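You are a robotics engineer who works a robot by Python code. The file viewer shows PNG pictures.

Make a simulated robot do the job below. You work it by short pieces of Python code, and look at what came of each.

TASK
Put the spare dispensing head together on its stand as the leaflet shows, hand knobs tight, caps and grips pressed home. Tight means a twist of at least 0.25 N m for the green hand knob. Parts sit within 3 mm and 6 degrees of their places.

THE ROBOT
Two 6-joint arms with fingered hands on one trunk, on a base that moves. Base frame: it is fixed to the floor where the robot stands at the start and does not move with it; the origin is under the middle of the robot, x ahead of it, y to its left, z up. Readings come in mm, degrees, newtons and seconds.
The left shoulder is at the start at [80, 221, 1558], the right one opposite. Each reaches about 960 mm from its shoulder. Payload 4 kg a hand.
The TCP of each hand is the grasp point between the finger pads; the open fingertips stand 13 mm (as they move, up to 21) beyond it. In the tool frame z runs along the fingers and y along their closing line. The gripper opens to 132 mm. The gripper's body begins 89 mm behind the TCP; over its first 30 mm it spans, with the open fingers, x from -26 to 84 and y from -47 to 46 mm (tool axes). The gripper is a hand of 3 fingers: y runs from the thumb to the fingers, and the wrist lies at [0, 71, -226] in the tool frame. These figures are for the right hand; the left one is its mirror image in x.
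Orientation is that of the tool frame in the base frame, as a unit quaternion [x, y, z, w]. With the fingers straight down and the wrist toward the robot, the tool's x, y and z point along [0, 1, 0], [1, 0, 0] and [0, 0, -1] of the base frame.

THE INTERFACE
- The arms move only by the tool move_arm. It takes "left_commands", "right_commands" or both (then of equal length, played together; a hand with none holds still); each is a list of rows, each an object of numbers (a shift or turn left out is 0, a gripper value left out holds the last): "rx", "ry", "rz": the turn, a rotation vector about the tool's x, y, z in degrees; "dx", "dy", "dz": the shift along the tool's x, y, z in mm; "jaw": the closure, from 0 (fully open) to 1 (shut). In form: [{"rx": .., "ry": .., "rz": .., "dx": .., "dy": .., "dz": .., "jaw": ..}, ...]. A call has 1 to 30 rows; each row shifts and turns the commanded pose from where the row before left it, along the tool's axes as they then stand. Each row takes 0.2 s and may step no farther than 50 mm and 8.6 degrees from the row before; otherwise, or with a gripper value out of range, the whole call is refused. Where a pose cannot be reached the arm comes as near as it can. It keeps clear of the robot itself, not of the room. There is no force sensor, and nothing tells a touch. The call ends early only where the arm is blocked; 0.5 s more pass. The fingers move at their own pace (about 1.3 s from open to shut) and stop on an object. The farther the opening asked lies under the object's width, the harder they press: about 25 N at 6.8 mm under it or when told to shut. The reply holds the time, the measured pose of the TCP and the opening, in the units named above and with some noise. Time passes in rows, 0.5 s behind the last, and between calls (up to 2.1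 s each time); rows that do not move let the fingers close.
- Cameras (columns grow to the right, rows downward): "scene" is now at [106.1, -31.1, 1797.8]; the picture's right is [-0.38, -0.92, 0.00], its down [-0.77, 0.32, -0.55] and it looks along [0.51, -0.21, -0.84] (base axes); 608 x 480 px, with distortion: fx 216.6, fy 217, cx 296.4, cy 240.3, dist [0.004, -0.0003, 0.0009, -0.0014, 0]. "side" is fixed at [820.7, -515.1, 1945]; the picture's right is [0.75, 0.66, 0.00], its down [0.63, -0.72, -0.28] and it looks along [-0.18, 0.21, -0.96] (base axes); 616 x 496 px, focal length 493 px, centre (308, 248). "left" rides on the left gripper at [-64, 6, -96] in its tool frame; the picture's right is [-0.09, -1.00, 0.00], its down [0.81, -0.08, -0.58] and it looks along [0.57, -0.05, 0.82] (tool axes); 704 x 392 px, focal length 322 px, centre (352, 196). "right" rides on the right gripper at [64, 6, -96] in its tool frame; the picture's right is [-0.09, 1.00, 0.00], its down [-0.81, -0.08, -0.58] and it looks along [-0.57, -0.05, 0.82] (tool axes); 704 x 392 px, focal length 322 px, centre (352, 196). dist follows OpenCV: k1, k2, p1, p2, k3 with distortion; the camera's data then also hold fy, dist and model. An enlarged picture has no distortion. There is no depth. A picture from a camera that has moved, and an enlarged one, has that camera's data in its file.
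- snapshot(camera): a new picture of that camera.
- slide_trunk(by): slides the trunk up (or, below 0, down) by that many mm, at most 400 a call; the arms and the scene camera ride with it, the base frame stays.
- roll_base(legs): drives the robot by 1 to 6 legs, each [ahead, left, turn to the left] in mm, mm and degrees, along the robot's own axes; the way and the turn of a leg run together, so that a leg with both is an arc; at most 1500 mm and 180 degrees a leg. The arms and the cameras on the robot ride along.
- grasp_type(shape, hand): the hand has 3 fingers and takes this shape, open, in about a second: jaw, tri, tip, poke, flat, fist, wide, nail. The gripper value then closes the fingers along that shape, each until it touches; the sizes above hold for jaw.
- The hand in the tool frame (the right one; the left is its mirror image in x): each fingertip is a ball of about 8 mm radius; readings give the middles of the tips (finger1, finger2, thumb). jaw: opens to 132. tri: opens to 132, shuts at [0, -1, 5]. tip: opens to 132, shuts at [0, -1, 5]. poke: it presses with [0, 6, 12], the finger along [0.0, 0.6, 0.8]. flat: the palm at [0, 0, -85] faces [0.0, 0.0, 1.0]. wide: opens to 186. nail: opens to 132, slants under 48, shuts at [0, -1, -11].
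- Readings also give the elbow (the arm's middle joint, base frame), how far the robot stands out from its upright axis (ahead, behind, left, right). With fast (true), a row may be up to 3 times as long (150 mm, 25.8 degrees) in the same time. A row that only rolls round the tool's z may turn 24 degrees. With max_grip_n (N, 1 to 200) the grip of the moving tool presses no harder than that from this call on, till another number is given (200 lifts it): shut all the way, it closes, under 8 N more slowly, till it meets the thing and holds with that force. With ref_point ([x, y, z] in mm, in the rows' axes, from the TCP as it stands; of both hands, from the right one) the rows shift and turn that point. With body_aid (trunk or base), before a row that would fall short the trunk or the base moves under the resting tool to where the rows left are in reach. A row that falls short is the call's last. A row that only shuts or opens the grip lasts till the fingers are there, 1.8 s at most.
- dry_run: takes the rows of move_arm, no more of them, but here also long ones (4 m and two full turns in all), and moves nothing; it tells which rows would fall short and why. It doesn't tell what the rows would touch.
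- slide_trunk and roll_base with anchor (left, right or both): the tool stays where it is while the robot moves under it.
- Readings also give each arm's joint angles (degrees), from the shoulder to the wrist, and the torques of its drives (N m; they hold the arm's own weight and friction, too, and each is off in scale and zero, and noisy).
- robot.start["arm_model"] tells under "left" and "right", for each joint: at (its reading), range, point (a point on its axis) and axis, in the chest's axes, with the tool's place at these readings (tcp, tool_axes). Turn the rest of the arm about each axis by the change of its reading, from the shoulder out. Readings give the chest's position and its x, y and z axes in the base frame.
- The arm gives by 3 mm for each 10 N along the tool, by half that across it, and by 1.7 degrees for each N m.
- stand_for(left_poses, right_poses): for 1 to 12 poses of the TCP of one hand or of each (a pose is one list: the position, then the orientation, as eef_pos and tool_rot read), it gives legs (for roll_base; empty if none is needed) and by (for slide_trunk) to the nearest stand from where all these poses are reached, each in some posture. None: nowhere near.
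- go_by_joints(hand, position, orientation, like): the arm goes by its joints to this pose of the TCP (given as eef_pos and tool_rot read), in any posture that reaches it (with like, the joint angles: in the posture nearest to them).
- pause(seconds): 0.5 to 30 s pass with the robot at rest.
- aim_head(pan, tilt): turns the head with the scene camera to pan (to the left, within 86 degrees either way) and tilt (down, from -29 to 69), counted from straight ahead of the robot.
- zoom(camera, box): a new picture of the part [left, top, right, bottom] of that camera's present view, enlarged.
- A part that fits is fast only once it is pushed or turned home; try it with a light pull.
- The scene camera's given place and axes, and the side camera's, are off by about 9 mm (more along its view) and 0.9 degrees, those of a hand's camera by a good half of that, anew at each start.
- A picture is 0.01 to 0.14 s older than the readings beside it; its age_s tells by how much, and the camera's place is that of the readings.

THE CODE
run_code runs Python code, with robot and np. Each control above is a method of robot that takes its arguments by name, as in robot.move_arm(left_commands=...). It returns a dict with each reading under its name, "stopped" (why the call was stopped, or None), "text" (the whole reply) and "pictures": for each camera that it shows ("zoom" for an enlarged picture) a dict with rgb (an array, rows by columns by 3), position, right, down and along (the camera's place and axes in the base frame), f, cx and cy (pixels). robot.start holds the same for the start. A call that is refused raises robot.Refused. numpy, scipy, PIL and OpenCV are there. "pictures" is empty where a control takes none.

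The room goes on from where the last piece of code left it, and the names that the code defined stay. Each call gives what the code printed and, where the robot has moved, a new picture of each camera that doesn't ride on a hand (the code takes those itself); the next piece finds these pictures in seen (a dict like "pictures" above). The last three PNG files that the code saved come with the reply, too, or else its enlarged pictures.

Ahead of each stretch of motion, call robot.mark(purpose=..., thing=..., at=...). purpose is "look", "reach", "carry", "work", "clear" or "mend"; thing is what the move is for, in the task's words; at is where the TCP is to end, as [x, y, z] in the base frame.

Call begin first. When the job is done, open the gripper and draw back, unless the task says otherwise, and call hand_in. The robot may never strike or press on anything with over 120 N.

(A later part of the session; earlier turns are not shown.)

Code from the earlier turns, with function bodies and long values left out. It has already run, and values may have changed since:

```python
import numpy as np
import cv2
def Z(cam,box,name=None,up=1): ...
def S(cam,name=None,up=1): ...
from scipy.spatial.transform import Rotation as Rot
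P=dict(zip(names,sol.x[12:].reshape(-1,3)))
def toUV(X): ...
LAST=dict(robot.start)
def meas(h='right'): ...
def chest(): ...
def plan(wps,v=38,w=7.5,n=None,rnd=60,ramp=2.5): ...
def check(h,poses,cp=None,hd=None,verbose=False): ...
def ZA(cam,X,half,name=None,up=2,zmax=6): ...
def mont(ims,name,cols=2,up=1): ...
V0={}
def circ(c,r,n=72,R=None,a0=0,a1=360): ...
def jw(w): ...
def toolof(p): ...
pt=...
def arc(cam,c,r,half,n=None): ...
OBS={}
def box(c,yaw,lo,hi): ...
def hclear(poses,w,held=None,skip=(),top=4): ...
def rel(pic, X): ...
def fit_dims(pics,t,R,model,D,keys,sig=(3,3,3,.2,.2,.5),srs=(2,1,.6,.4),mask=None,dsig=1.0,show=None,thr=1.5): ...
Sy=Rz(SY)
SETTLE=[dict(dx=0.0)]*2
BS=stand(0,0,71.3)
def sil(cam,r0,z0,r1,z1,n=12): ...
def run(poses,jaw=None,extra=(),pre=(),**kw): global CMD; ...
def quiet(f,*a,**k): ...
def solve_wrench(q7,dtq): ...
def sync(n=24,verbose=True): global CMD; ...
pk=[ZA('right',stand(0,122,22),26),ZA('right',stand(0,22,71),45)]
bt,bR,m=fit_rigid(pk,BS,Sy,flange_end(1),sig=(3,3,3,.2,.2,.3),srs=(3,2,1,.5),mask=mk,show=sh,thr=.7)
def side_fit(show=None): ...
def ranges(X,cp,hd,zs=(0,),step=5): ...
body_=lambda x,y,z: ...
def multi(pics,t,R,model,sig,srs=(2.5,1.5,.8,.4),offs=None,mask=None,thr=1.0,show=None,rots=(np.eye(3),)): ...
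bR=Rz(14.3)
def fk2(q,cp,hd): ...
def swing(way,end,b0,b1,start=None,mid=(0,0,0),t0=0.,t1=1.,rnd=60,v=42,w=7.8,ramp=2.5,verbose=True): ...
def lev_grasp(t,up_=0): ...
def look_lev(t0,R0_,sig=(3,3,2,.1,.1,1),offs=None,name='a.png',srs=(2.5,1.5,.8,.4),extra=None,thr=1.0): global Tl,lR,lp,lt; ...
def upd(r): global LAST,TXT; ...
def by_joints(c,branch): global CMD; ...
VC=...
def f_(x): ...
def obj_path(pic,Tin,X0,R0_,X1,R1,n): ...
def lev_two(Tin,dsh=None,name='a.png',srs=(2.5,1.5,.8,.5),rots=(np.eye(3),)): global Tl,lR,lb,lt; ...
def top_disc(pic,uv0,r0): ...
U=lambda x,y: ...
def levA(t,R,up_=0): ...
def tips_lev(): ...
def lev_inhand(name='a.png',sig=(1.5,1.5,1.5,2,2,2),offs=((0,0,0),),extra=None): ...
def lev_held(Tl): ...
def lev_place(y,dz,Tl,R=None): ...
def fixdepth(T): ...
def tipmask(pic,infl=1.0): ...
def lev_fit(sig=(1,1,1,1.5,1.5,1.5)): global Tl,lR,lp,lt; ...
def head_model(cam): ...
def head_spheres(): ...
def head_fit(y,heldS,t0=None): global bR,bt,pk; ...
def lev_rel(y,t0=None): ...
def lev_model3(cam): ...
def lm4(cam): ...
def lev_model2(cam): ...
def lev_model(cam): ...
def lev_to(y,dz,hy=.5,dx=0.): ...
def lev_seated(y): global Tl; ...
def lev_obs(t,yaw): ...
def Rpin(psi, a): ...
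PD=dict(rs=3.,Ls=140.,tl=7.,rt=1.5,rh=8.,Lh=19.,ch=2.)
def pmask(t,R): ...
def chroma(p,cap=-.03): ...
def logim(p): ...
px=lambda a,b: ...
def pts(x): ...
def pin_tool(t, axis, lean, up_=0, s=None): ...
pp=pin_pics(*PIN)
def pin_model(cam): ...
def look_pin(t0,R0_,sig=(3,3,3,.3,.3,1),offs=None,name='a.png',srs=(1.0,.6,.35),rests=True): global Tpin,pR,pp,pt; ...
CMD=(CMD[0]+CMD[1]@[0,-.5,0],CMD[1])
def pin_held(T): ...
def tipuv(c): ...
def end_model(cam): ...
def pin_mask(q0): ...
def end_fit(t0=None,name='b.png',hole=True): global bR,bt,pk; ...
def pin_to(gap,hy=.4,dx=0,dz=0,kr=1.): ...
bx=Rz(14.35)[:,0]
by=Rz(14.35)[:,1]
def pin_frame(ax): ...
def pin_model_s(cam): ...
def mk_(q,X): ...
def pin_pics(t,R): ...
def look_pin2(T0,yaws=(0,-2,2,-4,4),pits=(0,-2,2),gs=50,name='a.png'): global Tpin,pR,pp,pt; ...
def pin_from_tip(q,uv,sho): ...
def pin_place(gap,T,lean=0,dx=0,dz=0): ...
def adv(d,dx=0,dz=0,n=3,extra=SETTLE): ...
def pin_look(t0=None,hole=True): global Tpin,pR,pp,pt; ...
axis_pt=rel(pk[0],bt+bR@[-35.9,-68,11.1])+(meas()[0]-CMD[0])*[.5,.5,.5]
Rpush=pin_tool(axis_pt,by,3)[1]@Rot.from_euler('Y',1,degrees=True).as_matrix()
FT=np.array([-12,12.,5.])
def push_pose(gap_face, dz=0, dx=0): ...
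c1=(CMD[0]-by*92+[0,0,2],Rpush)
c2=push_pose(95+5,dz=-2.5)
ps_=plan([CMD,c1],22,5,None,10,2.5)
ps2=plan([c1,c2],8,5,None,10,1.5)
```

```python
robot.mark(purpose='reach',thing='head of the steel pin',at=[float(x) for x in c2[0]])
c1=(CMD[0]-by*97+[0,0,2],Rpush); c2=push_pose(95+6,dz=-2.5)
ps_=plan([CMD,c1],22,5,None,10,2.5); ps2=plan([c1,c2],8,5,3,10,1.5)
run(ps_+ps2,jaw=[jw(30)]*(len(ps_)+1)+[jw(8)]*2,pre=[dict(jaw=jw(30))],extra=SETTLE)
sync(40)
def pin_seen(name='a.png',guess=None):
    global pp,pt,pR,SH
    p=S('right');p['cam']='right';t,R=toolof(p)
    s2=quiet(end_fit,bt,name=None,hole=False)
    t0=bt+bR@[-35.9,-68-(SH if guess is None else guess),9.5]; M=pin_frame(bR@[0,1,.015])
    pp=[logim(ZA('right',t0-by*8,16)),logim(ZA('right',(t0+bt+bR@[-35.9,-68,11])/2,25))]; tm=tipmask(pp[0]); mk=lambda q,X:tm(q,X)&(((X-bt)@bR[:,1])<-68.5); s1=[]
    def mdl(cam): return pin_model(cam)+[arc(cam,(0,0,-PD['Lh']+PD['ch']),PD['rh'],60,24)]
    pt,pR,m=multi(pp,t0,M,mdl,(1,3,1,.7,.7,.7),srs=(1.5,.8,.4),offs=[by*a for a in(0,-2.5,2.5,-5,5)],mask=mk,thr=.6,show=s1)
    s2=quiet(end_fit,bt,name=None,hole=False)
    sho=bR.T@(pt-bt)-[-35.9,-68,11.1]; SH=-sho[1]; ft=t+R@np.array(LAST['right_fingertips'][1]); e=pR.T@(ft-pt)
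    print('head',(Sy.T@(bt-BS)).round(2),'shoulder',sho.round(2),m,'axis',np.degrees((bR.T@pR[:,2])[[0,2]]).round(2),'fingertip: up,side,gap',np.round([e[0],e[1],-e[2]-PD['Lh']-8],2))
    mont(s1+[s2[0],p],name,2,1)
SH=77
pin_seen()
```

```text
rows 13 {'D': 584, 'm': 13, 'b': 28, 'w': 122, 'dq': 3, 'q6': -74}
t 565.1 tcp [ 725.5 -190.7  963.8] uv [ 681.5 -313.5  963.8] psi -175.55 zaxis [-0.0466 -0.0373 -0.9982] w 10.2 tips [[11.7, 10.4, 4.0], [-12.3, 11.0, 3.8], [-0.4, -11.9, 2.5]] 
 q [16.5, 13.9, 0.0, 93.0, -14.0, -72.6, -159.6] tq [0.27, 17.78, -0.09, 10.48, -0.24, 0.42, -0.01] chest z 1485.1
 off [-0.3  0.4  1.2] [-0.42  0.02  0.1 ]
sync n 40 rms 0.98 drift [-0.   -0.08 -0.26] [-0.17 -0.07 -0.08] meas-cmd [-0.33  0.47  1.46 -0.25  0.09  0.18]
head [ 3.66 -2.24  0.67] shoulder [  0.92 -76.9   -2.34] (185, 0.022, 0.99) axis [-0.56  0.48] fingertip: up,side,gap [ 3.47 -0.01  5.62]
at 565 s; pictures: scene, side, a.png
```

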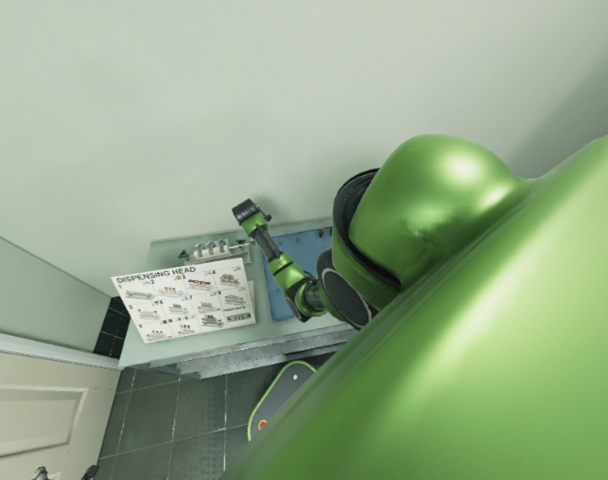

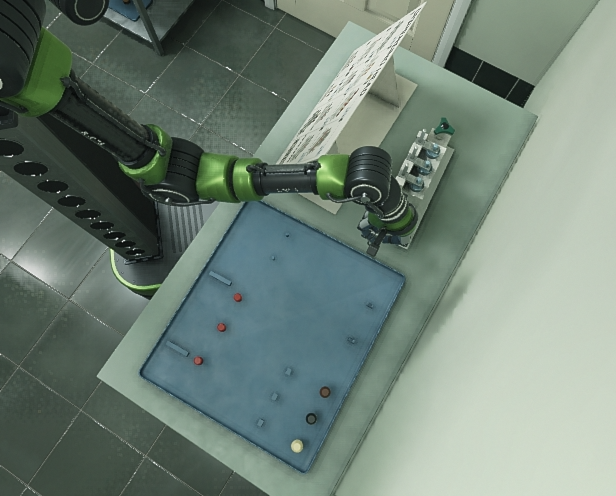

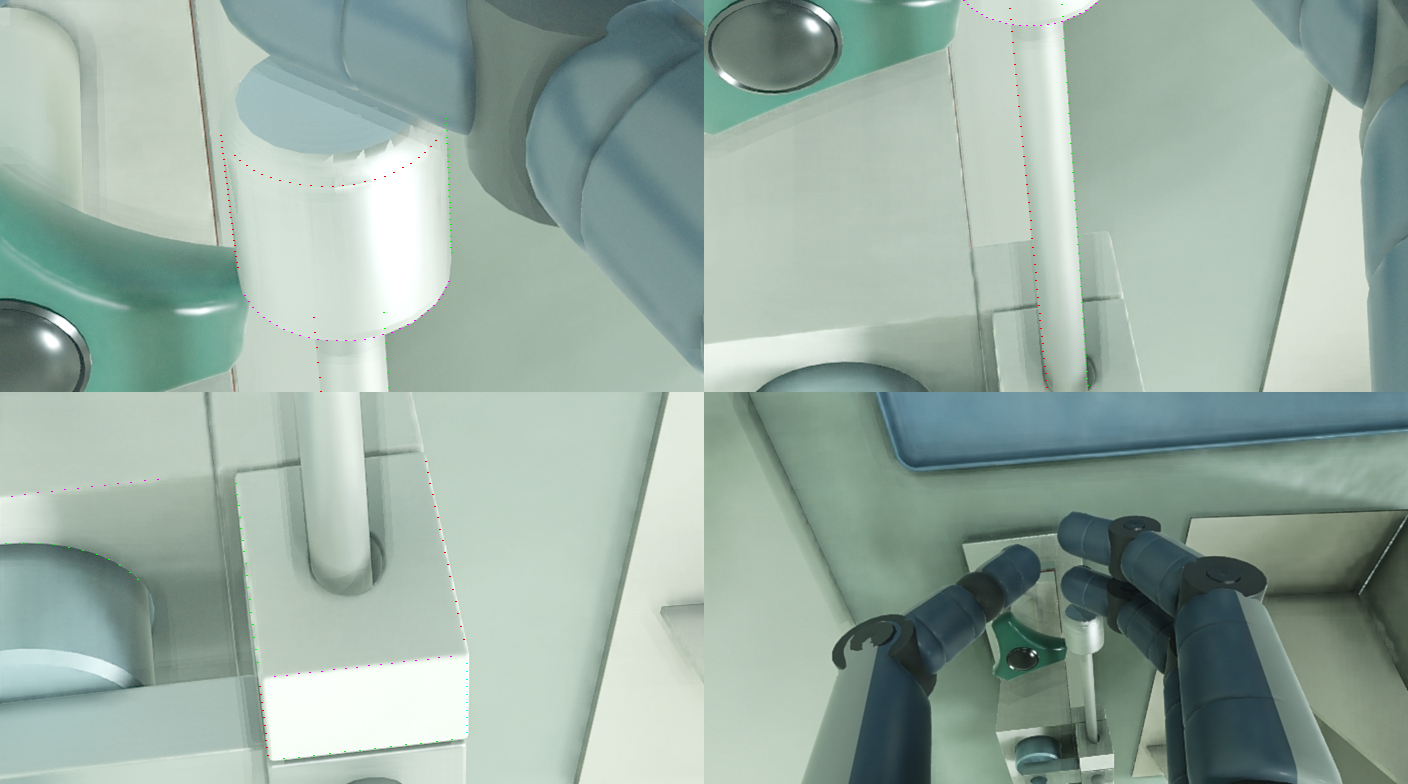

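```python
PD['Lh']=19.7
robot.mark(purpose='work',thing='steel pin',at=[float(x) for x in CMD[0]+by*82])
c0=CMD
def P_(d,dz,dx=0): return (c0[0]+by*d+[0,0,dz]+bx*dx,c0[1])
run([P_(1,-1.5),P_(3,-2.3),P_(6,-2.3),P_(10,-2.2),P_(15,-2.1),P_(21,-2.0),P_(27,-1.8),P_(33,-1.6),P_(37,-1.5),P_(39,-1.4)],extra=SETTLE)
pin_seen(guess=42)
```

```text
rows 12 {'D': 565, 'm': 13, 'b': 46, 'w': 123, 'dq': 1, 'q6': -72}
t 567.6 tcp [ 715.7 -154.   961.3] uv [ 678.2 -275.7  961.3] psi -175.47 zaxis [-0.0488 -0.0304 -0.9983] w 7.8 tips [[12.8, 12.2, 4.9], [-12.7, 11.9, 5.8], [-0.1, -12.8, 4.0]] 
 q [12.3, 15.8, 0.0, 90.0, -16.2, -72.4, -155.1] tq [-0.21, 19.19, -0.18, 10.21, -0.13, 0.49, 0.05] chest z 1485.1
 off [-0.5 -0.6  0.4] [0.14 0.22 0.24]
head [ 3.87 -3.75  1.57] shoulder [ -0.84 -45.77  -1.73] (160, 0.019, 0.94) axis [0.85 1.34] fingertip: up,side,gap [-1.41 -0.29 -4.08]
at 568 s; pictures: scene, side, a.png
```

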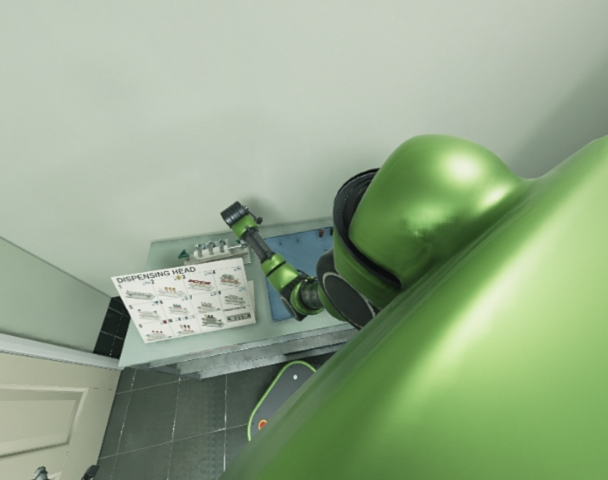

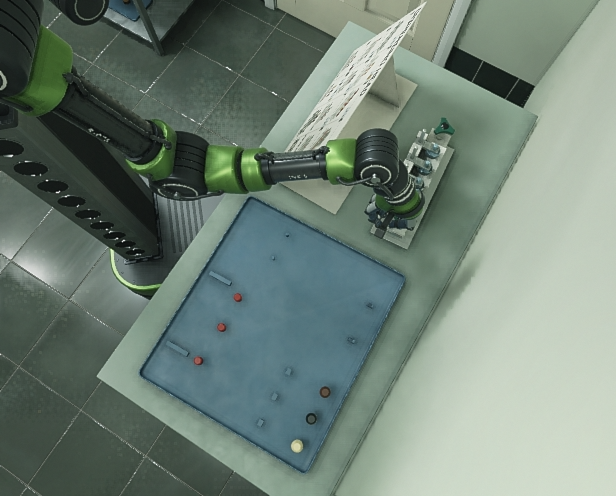

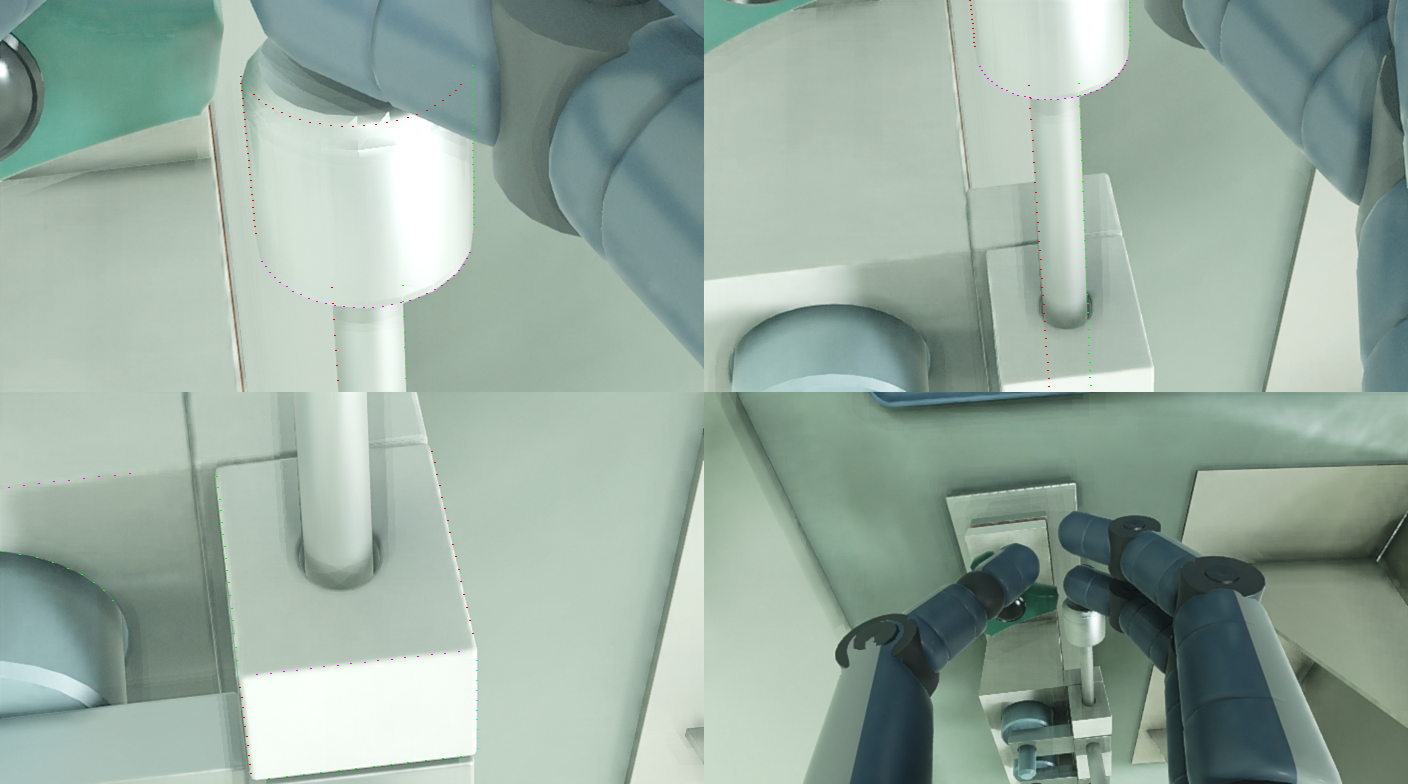

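```python
PD['Lh']=18.2
c0=CMD
run([P_(2,.5,.3),P_(6,1.,.6),P_(11,1.2,.8),P_(16,1.3,.8),P_(21,1.4,.8),P_(26,1.5,.8),P_(31,1.6,.8),P_(36,1.6,.8),P_(40,1.6,.8),P_(42.5,1.6,.8)],extra=SETTLE)
pin_seen(guess=4)
```

```text
rows 12 {'D': 582, 'm': 17, 'b': 33, 'w': 125, 'dq': 1, 'q6': -72}
t 570.1 tcp [ 706.7 -111.7  962.7] uv [ 676.6 -232.5  962.7] psi -175.47 zaxis [-0.0488 -0.0304 -0.9983] w 7.8 tips [[12.8, 12.2, 4.9], [-12.7, 11.9, 5.8], [-0.1, -12.8, 4.0]] 
 q [8.1, 19.1, 0.0, 85.2, -18.6, -72.2, -150.6] tq [-0.07, 20.59, -0.12, 10.34, -0.23, 0.46, 0.02] chest z 1485.1
 off [0.3 0.3 0.2] [0.14 0.22 0.24]
head [ 2.56 -3.02  1.31] shoulder [-0.08 -3.25 -1.74] (125, 0.022, 0.96) axis [1.13 1.71] fingertip: up,side,gap [-2.28  1.57 -2.57]
at 570 s; pictures: scene, side, a.png
```

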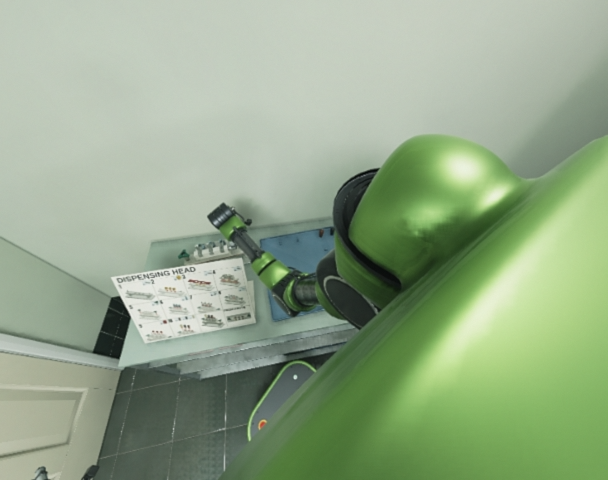

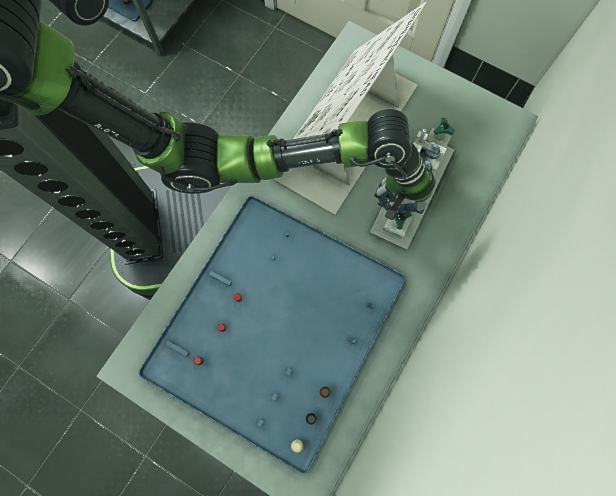

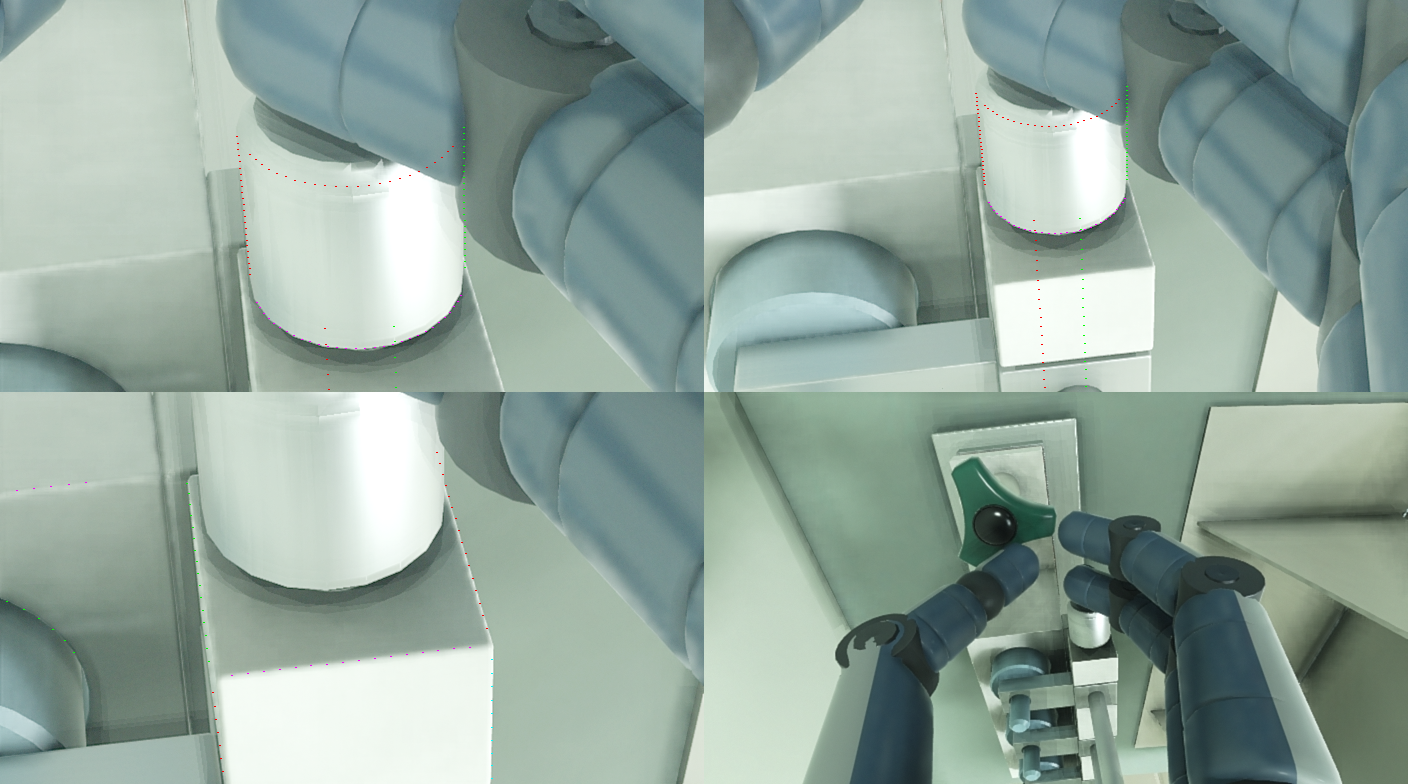

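```python
def pin_gap(name='a.png'):
    global SH
    quiet(end_fit,bt,name=None,hole=False)
    t0=bt+bR@[-35.9,-68-SH,10.7]; M=pin_frame(bR@[0,1,0]); q=[logim(ZA('right',t0-by*6,16))]; tm=tipmask(q[0]); s1=[]
    mdl=lambda cam:sil(cam,9,-14,9,-1,14)+[arc(cam,(0,0,0),9,65,40)]
    a,b,m=multi(q,t0,M,mdl,(1,4,.02,.02,.02,.02),srs=(1.5,.8,.4),offs=[by*a for a in(0,-2,2)],mask=tm,thr=.6,show=s1)
    sho=bR.T@(a-bt)-[-35.9,-68,11.1]; SH=-sho[1]; t,R=toolof(q[0]); ft=bR.T@(t+R@np.array(LAST['right_fingertips'][1])-a)
    print('head',(Sy.T@(bt-BS)).round(2),'shoulder',sho.round(2),m,'fingertip from shoulder',ft.round(2))
    sd=ZA('side',body_(-36,68,11),25); mont([s1[0],cv2.resize(sd['rgb'][150:346,132:484],None,fx=2,fy=2,interpolation=cv2.INTER_CUBIC)],name,2,1); return sd
sd0=pin_gap(); r0=side_fit(); print(r0)
```

```text
head [ 2.55 -3.05  1.32] shoulder [-0.12 -4.85 -0.41] (54, 0.038, 0.93) fingertip from shoulder [  1.18 -21.94  -4.33]
side body [ 0.53 -0.18 -0.03] [14.35 -0.06 -0.07] (323, 0.151, 0.61)
(array([ 6.98961306e+02, -7.31234776e-01,  9.47105762e+02]), array([[ 9.68797990e-01, -2.47847550e-01, -1.43063935e-03],
       [ 2.47848634e-01,  9.68798561e-01,  6.35094077e-04],
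       [ 1.22859483e-03, -9.69859873e-04,  9.99998775e-01]]))
at 570 s; pictures: a.png
```

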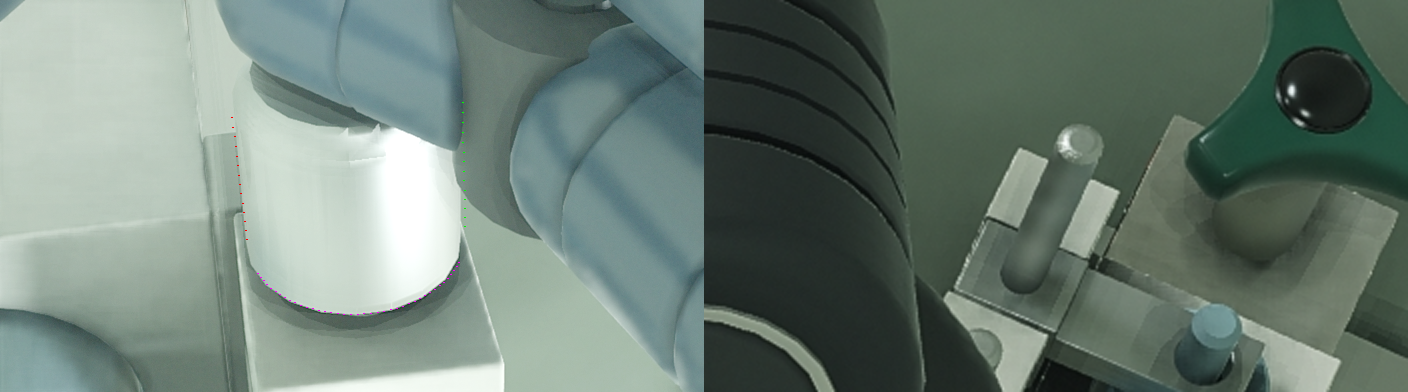

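```python
tqA=np.array(LAST['right_joint torques'])
adv(5.5,0,0.4,n=4)
SH=0.5; sd=pin_gap(); r1=side_fit(); print(solve_wrench(LAST['right_joint angles'],np.array(LAST['right_joint torques'])-tqA))
```

```text
rows 6 {'D': 584, 'm': 22, 'b': 32, 'w': 128, 'dq': 0, 'q6': -72}
t 571.4 tcp [ 705.7 -107.5  960.6] uv [ 676.4 -228.2  960.6] psi -175.47 zaxis [-0.0488 -0.0304 -0.9983] w 7.8 tips [[12.8, 12.2, 4.9], [-12.7, 11.9, 5.8], [-0.1, -12.8, 4.0]] 
 q [7.5, 19.5, 0.0, 84.7, -18.9, -72.3, -150.0] tq [-1.04, 21.68, -0.15, 10.35, -0.07, 0.55, 0.16] chest z 1485.1
 off [ 0.7 -0.8 -2.3] [0.14 0.22 0.24]
head [ 3.17 -3.32  1.56] shoulder [-0.12 -0.14 -0.4 ] (54, 0.04, 0.91) fingertip from shoulder [  1.09 -21.08  -3.73]
side body [ 0.48 -0.12 -0.01] [14.32 -0.16 -0.11] (312, 0.139, 0.62)
(array([-1.14,  0.18, -0.52,  0.01,  0.02,  0.06]), array([0.89, 1.35, 2.39, 0.15, 0.15, 0.14]))
at 571 s; pictures: scene, side, a.png
```

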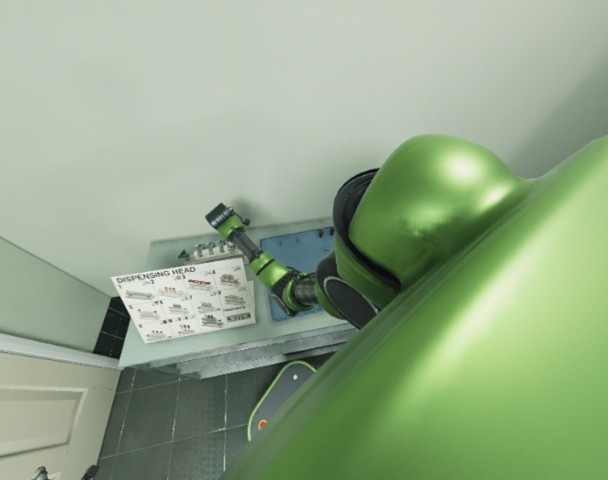

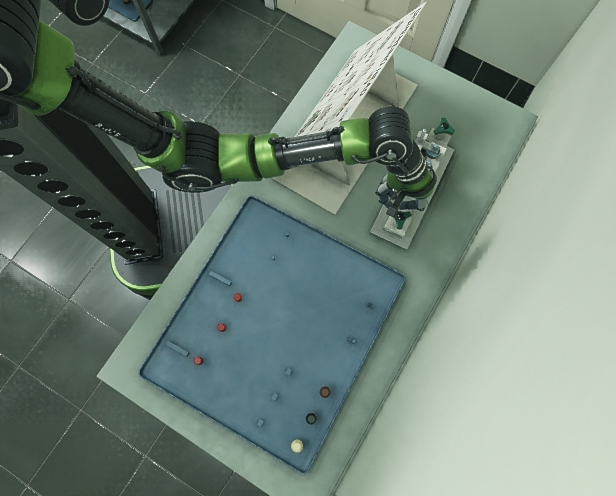

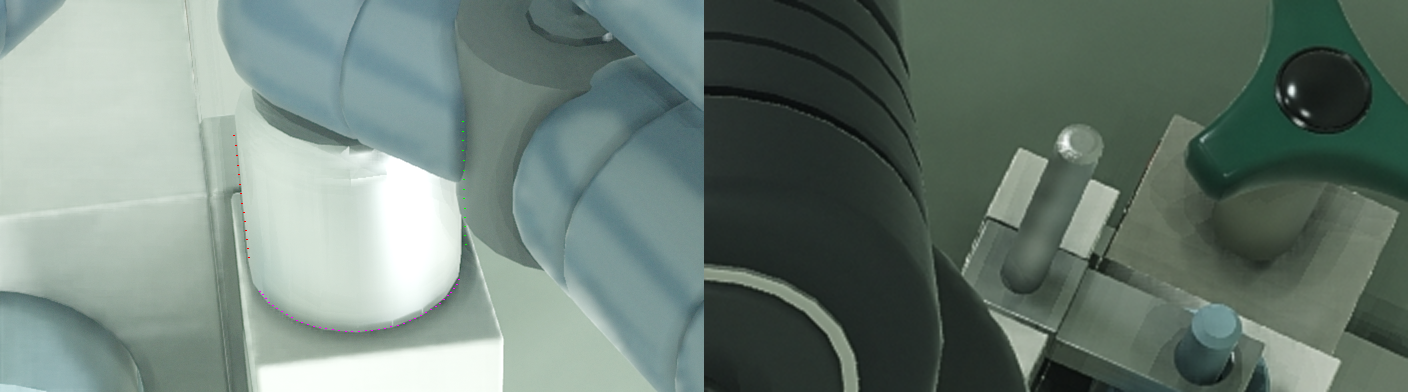

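```python
adv(2.0,0,0.3,n=2)
sd=pin_gap(); r1=side_fit(); print(solve_wrench(LAST['right_joint angles'],np.array(LAST['right_joint torques'])-tqA))
```

```text
rows 4 {'D': 584, 'm': 23, 'b': 31, 'w': 128, 'dq': 0, 'q6': -72}
t 572.3 tcp [ 705.3 -107.   963.2] uv [ 676.1 -227.6  963.2] psi -175.47 zaxis [-0.05   -0.032  -0.9982] w 7.6 tips [[12.8, 12.2, 4.9], [-11.8, 12.5, 6.3], [-0.1, -12.8, 4.0]] 
 q [7.4, 19.7, 0.0, 84.6, -19.0, -72.4, -150.0] tq [-2.27, 22.94, -0.16, 10.72, 0.34, 0.87, 0.36] chest z 1486.1
 off [ 0.7 -2.3 -0. ] [0.05 0.29 0.24]
head [ 3.5  -2.8   1.56] shoulder [-0.14 -0.12 -0.4 ] (52, 0.036, 0.94) fingertip from shoulder [  0.74 -21.27  -3.77]
side body [ 0.49 -0.16 -0.02] [14.33 -0.08 -0.12] (305, 0.152, 0.63)
(array([-3.41, -0.01, -1.18,  0.01,  0.03,  0.04]), array([0.89, 1.34, 2.39, 0.15, 0.15, 0.14]))
at 572 s; pictures: scene, side, a.png
```

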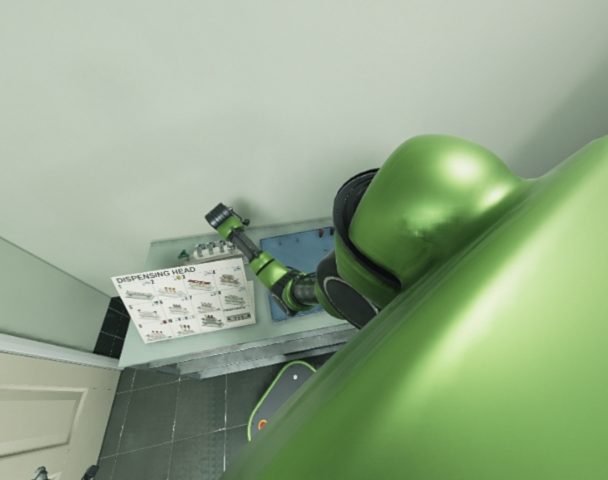

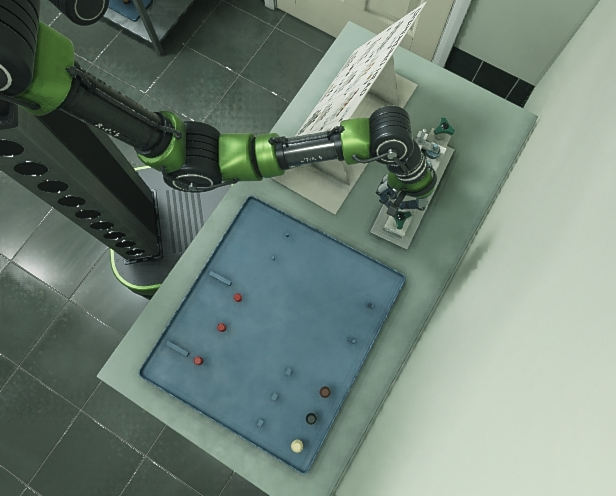

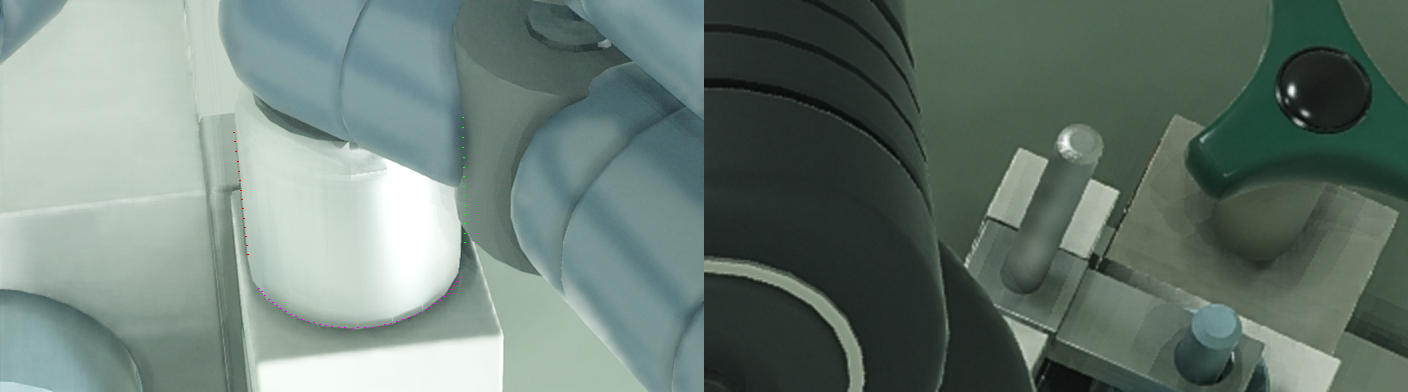

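```python
OBS['pin']=[box(axis_pt,14.35,(-9,-18,-9),(9,0,9))]
for k in VC: VC[k]['cam']='right'; print(k,VC[k]['position'],VC[k]['along'])
ims=[logim(VC[k]) for k in('cap1','cap2','cap3')]+[logim(V0['cap1']),logim(ZA('side',P['cap1'],20))['rgb'][50:442],logim(ZA('side',P['cap3'],20))['rgb'][50:442]]
mont(ims,'a.png',2,1)
print({k:P[k].round(1) for k in('cap1','cap2','cap3','brown','black','cream')}, OBS['cap1'])
Z('scene',[105,255,265,350],'b.png',2);
```

```text
cap1 [ 784.  -459.2 1052. ] [-0.034  -0.4217 -0.9061]
cap2 [ 784.  -459.2 1052. ] [-0.034  -0.4217 -0.9061]
cap3 [ 784.  -459.2 1052. ] [-0.034  -0.4217 -0.9061]
brown [ 784.  -459.2 1052. ] [-0.034  -0.4217 -0.9061]
cream [ 784.  -459.2 1052. ] [-0.034  -0.4217 -0.9061]
{'cap1': array([ 562.3, -470.5,  840.3]), 'cap2': array([ 581.7, -542.7,  840.2]), 'cap3': array([ 593.5, -627.7,  840.2]), 'brown': array([ 842.5, -496. ,  872.3]), 'black': array([ 855.7, -554.3,  872.4]), 'cream': array([ 868.5, -612.2,  872.9])} [('c', array([ 562.31939322, -470.53379251]), 9, 827.5, 841.5)]
at 572 s; pictures: a.png, b.png
```

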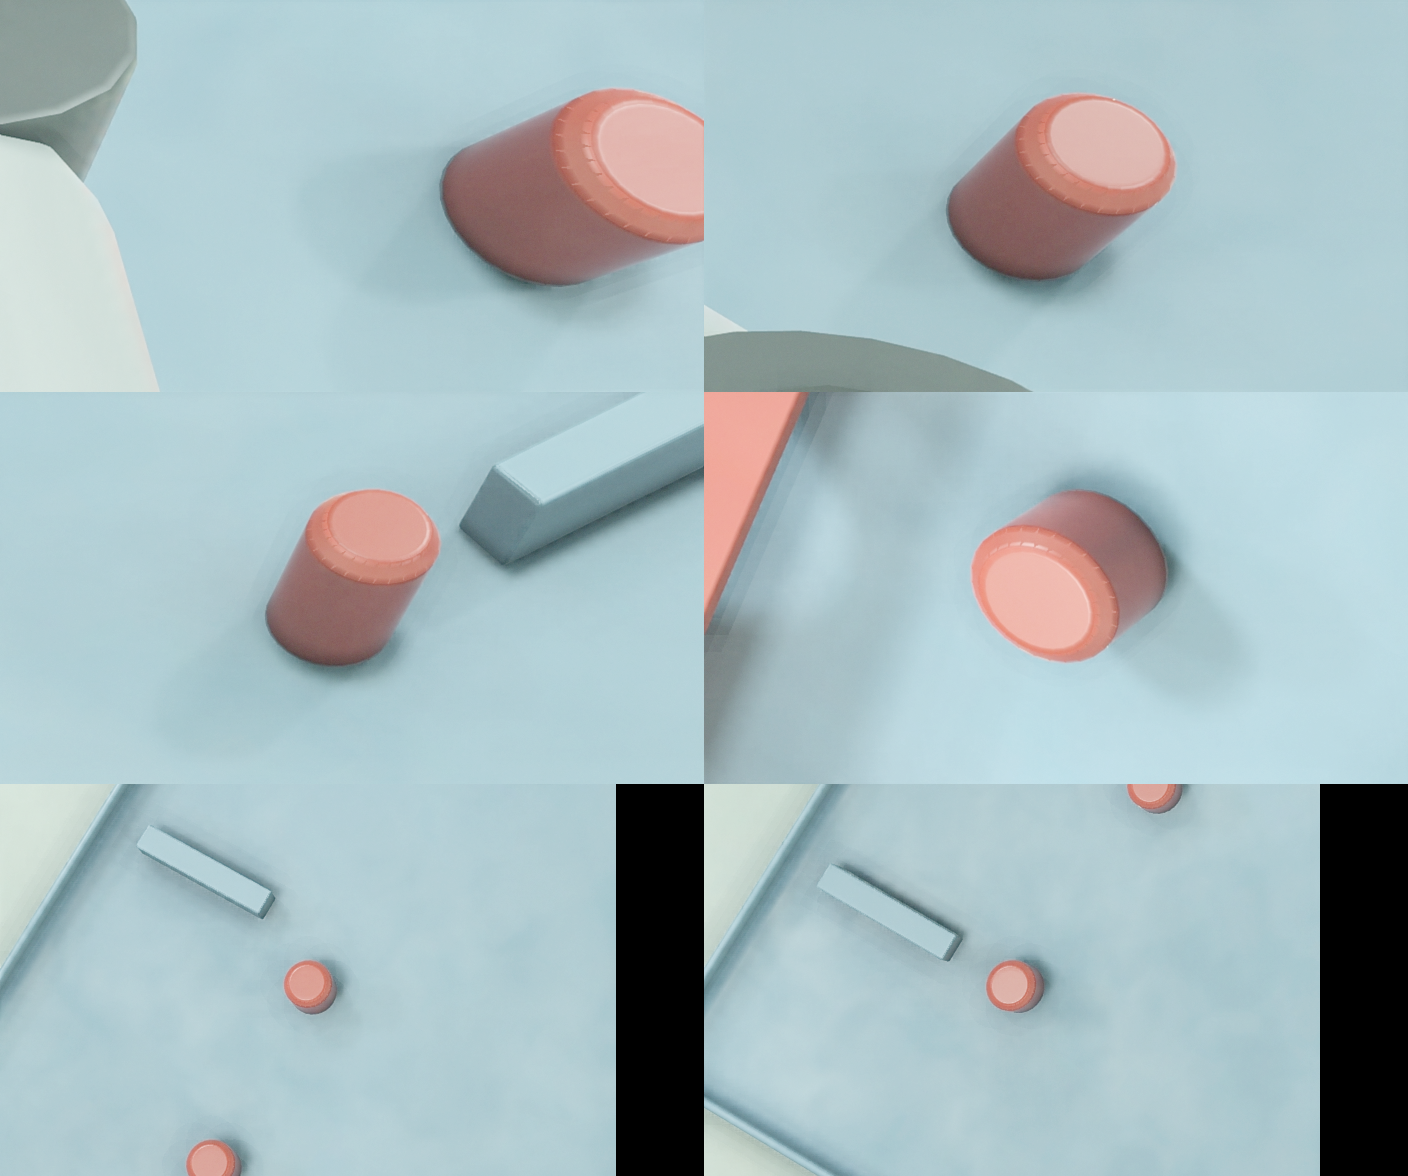

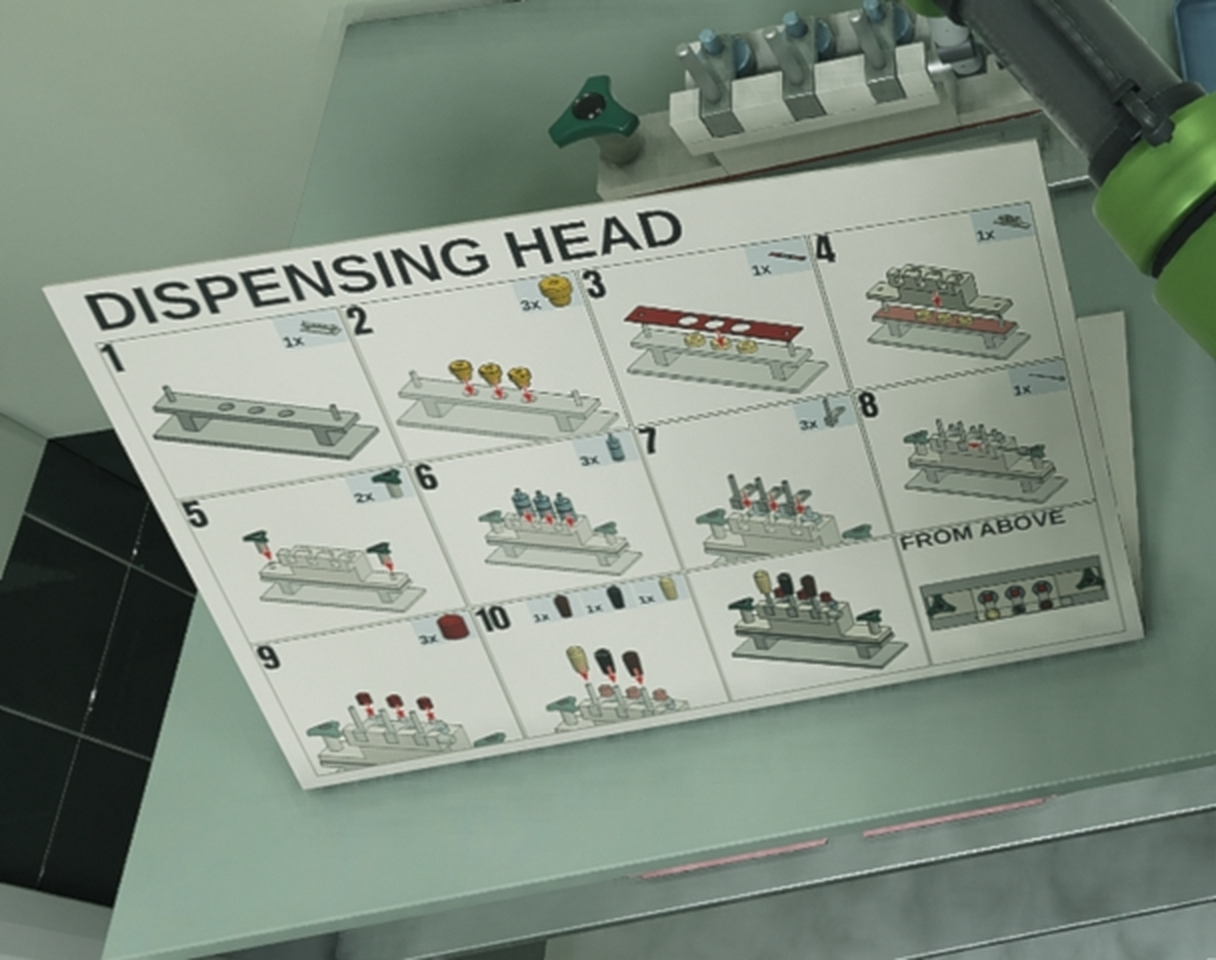

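```python
CD=dict(r=9.,h1=16.,rt=6.7,h=18.5)
def cap_model(cam):
    D=CD; return sil(cam,D['r'],1,D['r'],D['h1']-1,14)+[arc(cam,(0,0,.3),D['r'],70,24),arc(cam,(0,0,D['h1']),D['r'],-50,20),arc(cam,(0,0,D['h1']),D['r'],70,20),circ((0,0,D['h']),D['rt'],36)]
sh=[]; CAPS={}
for k,p in(('cap2',VC['cap2']),('cap3',VC['cap3']),('cap1',V0['cap1'])):
    p['cam']='right'; CD.update(r=9.,h1=16.,rt=6.7,h=18.5); pl=[logim(p)]
    t0=np.r_[P[k][:2],827.5]
    a,b,m=multi(pl,t0,np.eye(3),cap_model,(4,4,.1,.01,.01,.01),srs=(3,2,1),offs=[(x,y,0) for x in(-3,0,3) for y in(-3,0,3)])
    a,b,m=fit_dims(pl,a,b,cap_model,CD,['r','h1','rt','h'],sig=(2,2,.05,.01,.01,.01),srs=(1.5,1,.6,.4),show=sh,thr=.7); print(k,a.round(1),m)
CD.update(r=9.,h1=16.,rt=6.7,h=18.5)
for k in('cap1','cap2','cap3'):
    pl=[logim(ZA('side',P[k],20))]; a,b,m=multi(pl,np.r_[P[k][:2],827.5],np.eye(3),cap_model,(4,4,.1,.01,.01,.01),srs=(3,2,1,.6),show=sh); CAPS[k]=a; print(k,a.round(1),toUV(a).round(1),m)
mont([np.asarray(s)[:392] if np.asarray(s).shape[0]==392 else np.asarray(s)[50:442] for s in sh],'a.png',2,1)
cp,hd=chest()
for k in CAPS: print(k,ranges(CAPS[k]+[0,0,13],cp,hd,(0,40)))
for y in(44,0,-44): print(y,ranges(body_(0,y,33),cp,hd,(0,30)),ranges(body_(-36,y,90),cp,hd,(0,40)))
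for k in('brown','black','cream'): print(k,ranges(P[k]+[0,0,-8],cp,hd,(0,40)))
```

```text
{'r': 8.83, 'h1': 16.2, 'rt': 6.59, 'h': 18.51}
cap2 [ 585.  -544.2  827.2] (123, 0.054, 0.87)
{'r': 8.81, 'h1': 16.21, 'rt': 6.8, 'h': 18.23}
cap3 [ 597.1 -629.2  827.2] (117, 0.038, 0.86)
{'r': 8.82, 'h1': 15.87, 'rt': 6.95, 'h': 18.67}
cap1 [ 562.6 -470.6  827.2] (118, 0.048, 0.86)
cap1 [ 563.3 -471.3  827.5] [ 473.1 -561.7  827.5] (128, 0.137, 0.62)
cap2 [ 582.6 -543.2  827.5] [ 479.7 -636.   827.5] (127, 0.123, 0.69)
cap3 [ 594.7 -628.5  827.5] [ 476.8 -722.   827.5] (124, 0.152, 0.67)
cap1 [(-200, -200), (-180, -85), (65, 160), (180, 200)]
cap2 [(-195, -100), (50, 145), (165, 200)]
cap3 [(-200, -110), (35, 135), (155, 200)]
44 [(-200, -150), (-125, -50), (135, 200)] [(-200, -150), (-125, -35), (125, 200)]
0 [(-200, -155), (-130, -30), (110, 200)] [(-200, -155), (-125, -45), (130, 200)]
-44 [(-200, -155), (-135, -35), (105, 200)] [(-200, -155), (-130, -55), (130, 200)]
brown [(-180, -75), (65, 155), (180, 200)]
black [(-190, -100), (65, 150), (170, 200)]
cream [(-195, -125), (75, 145), (165, 200)]
at 572 s; pictures: a.png
```

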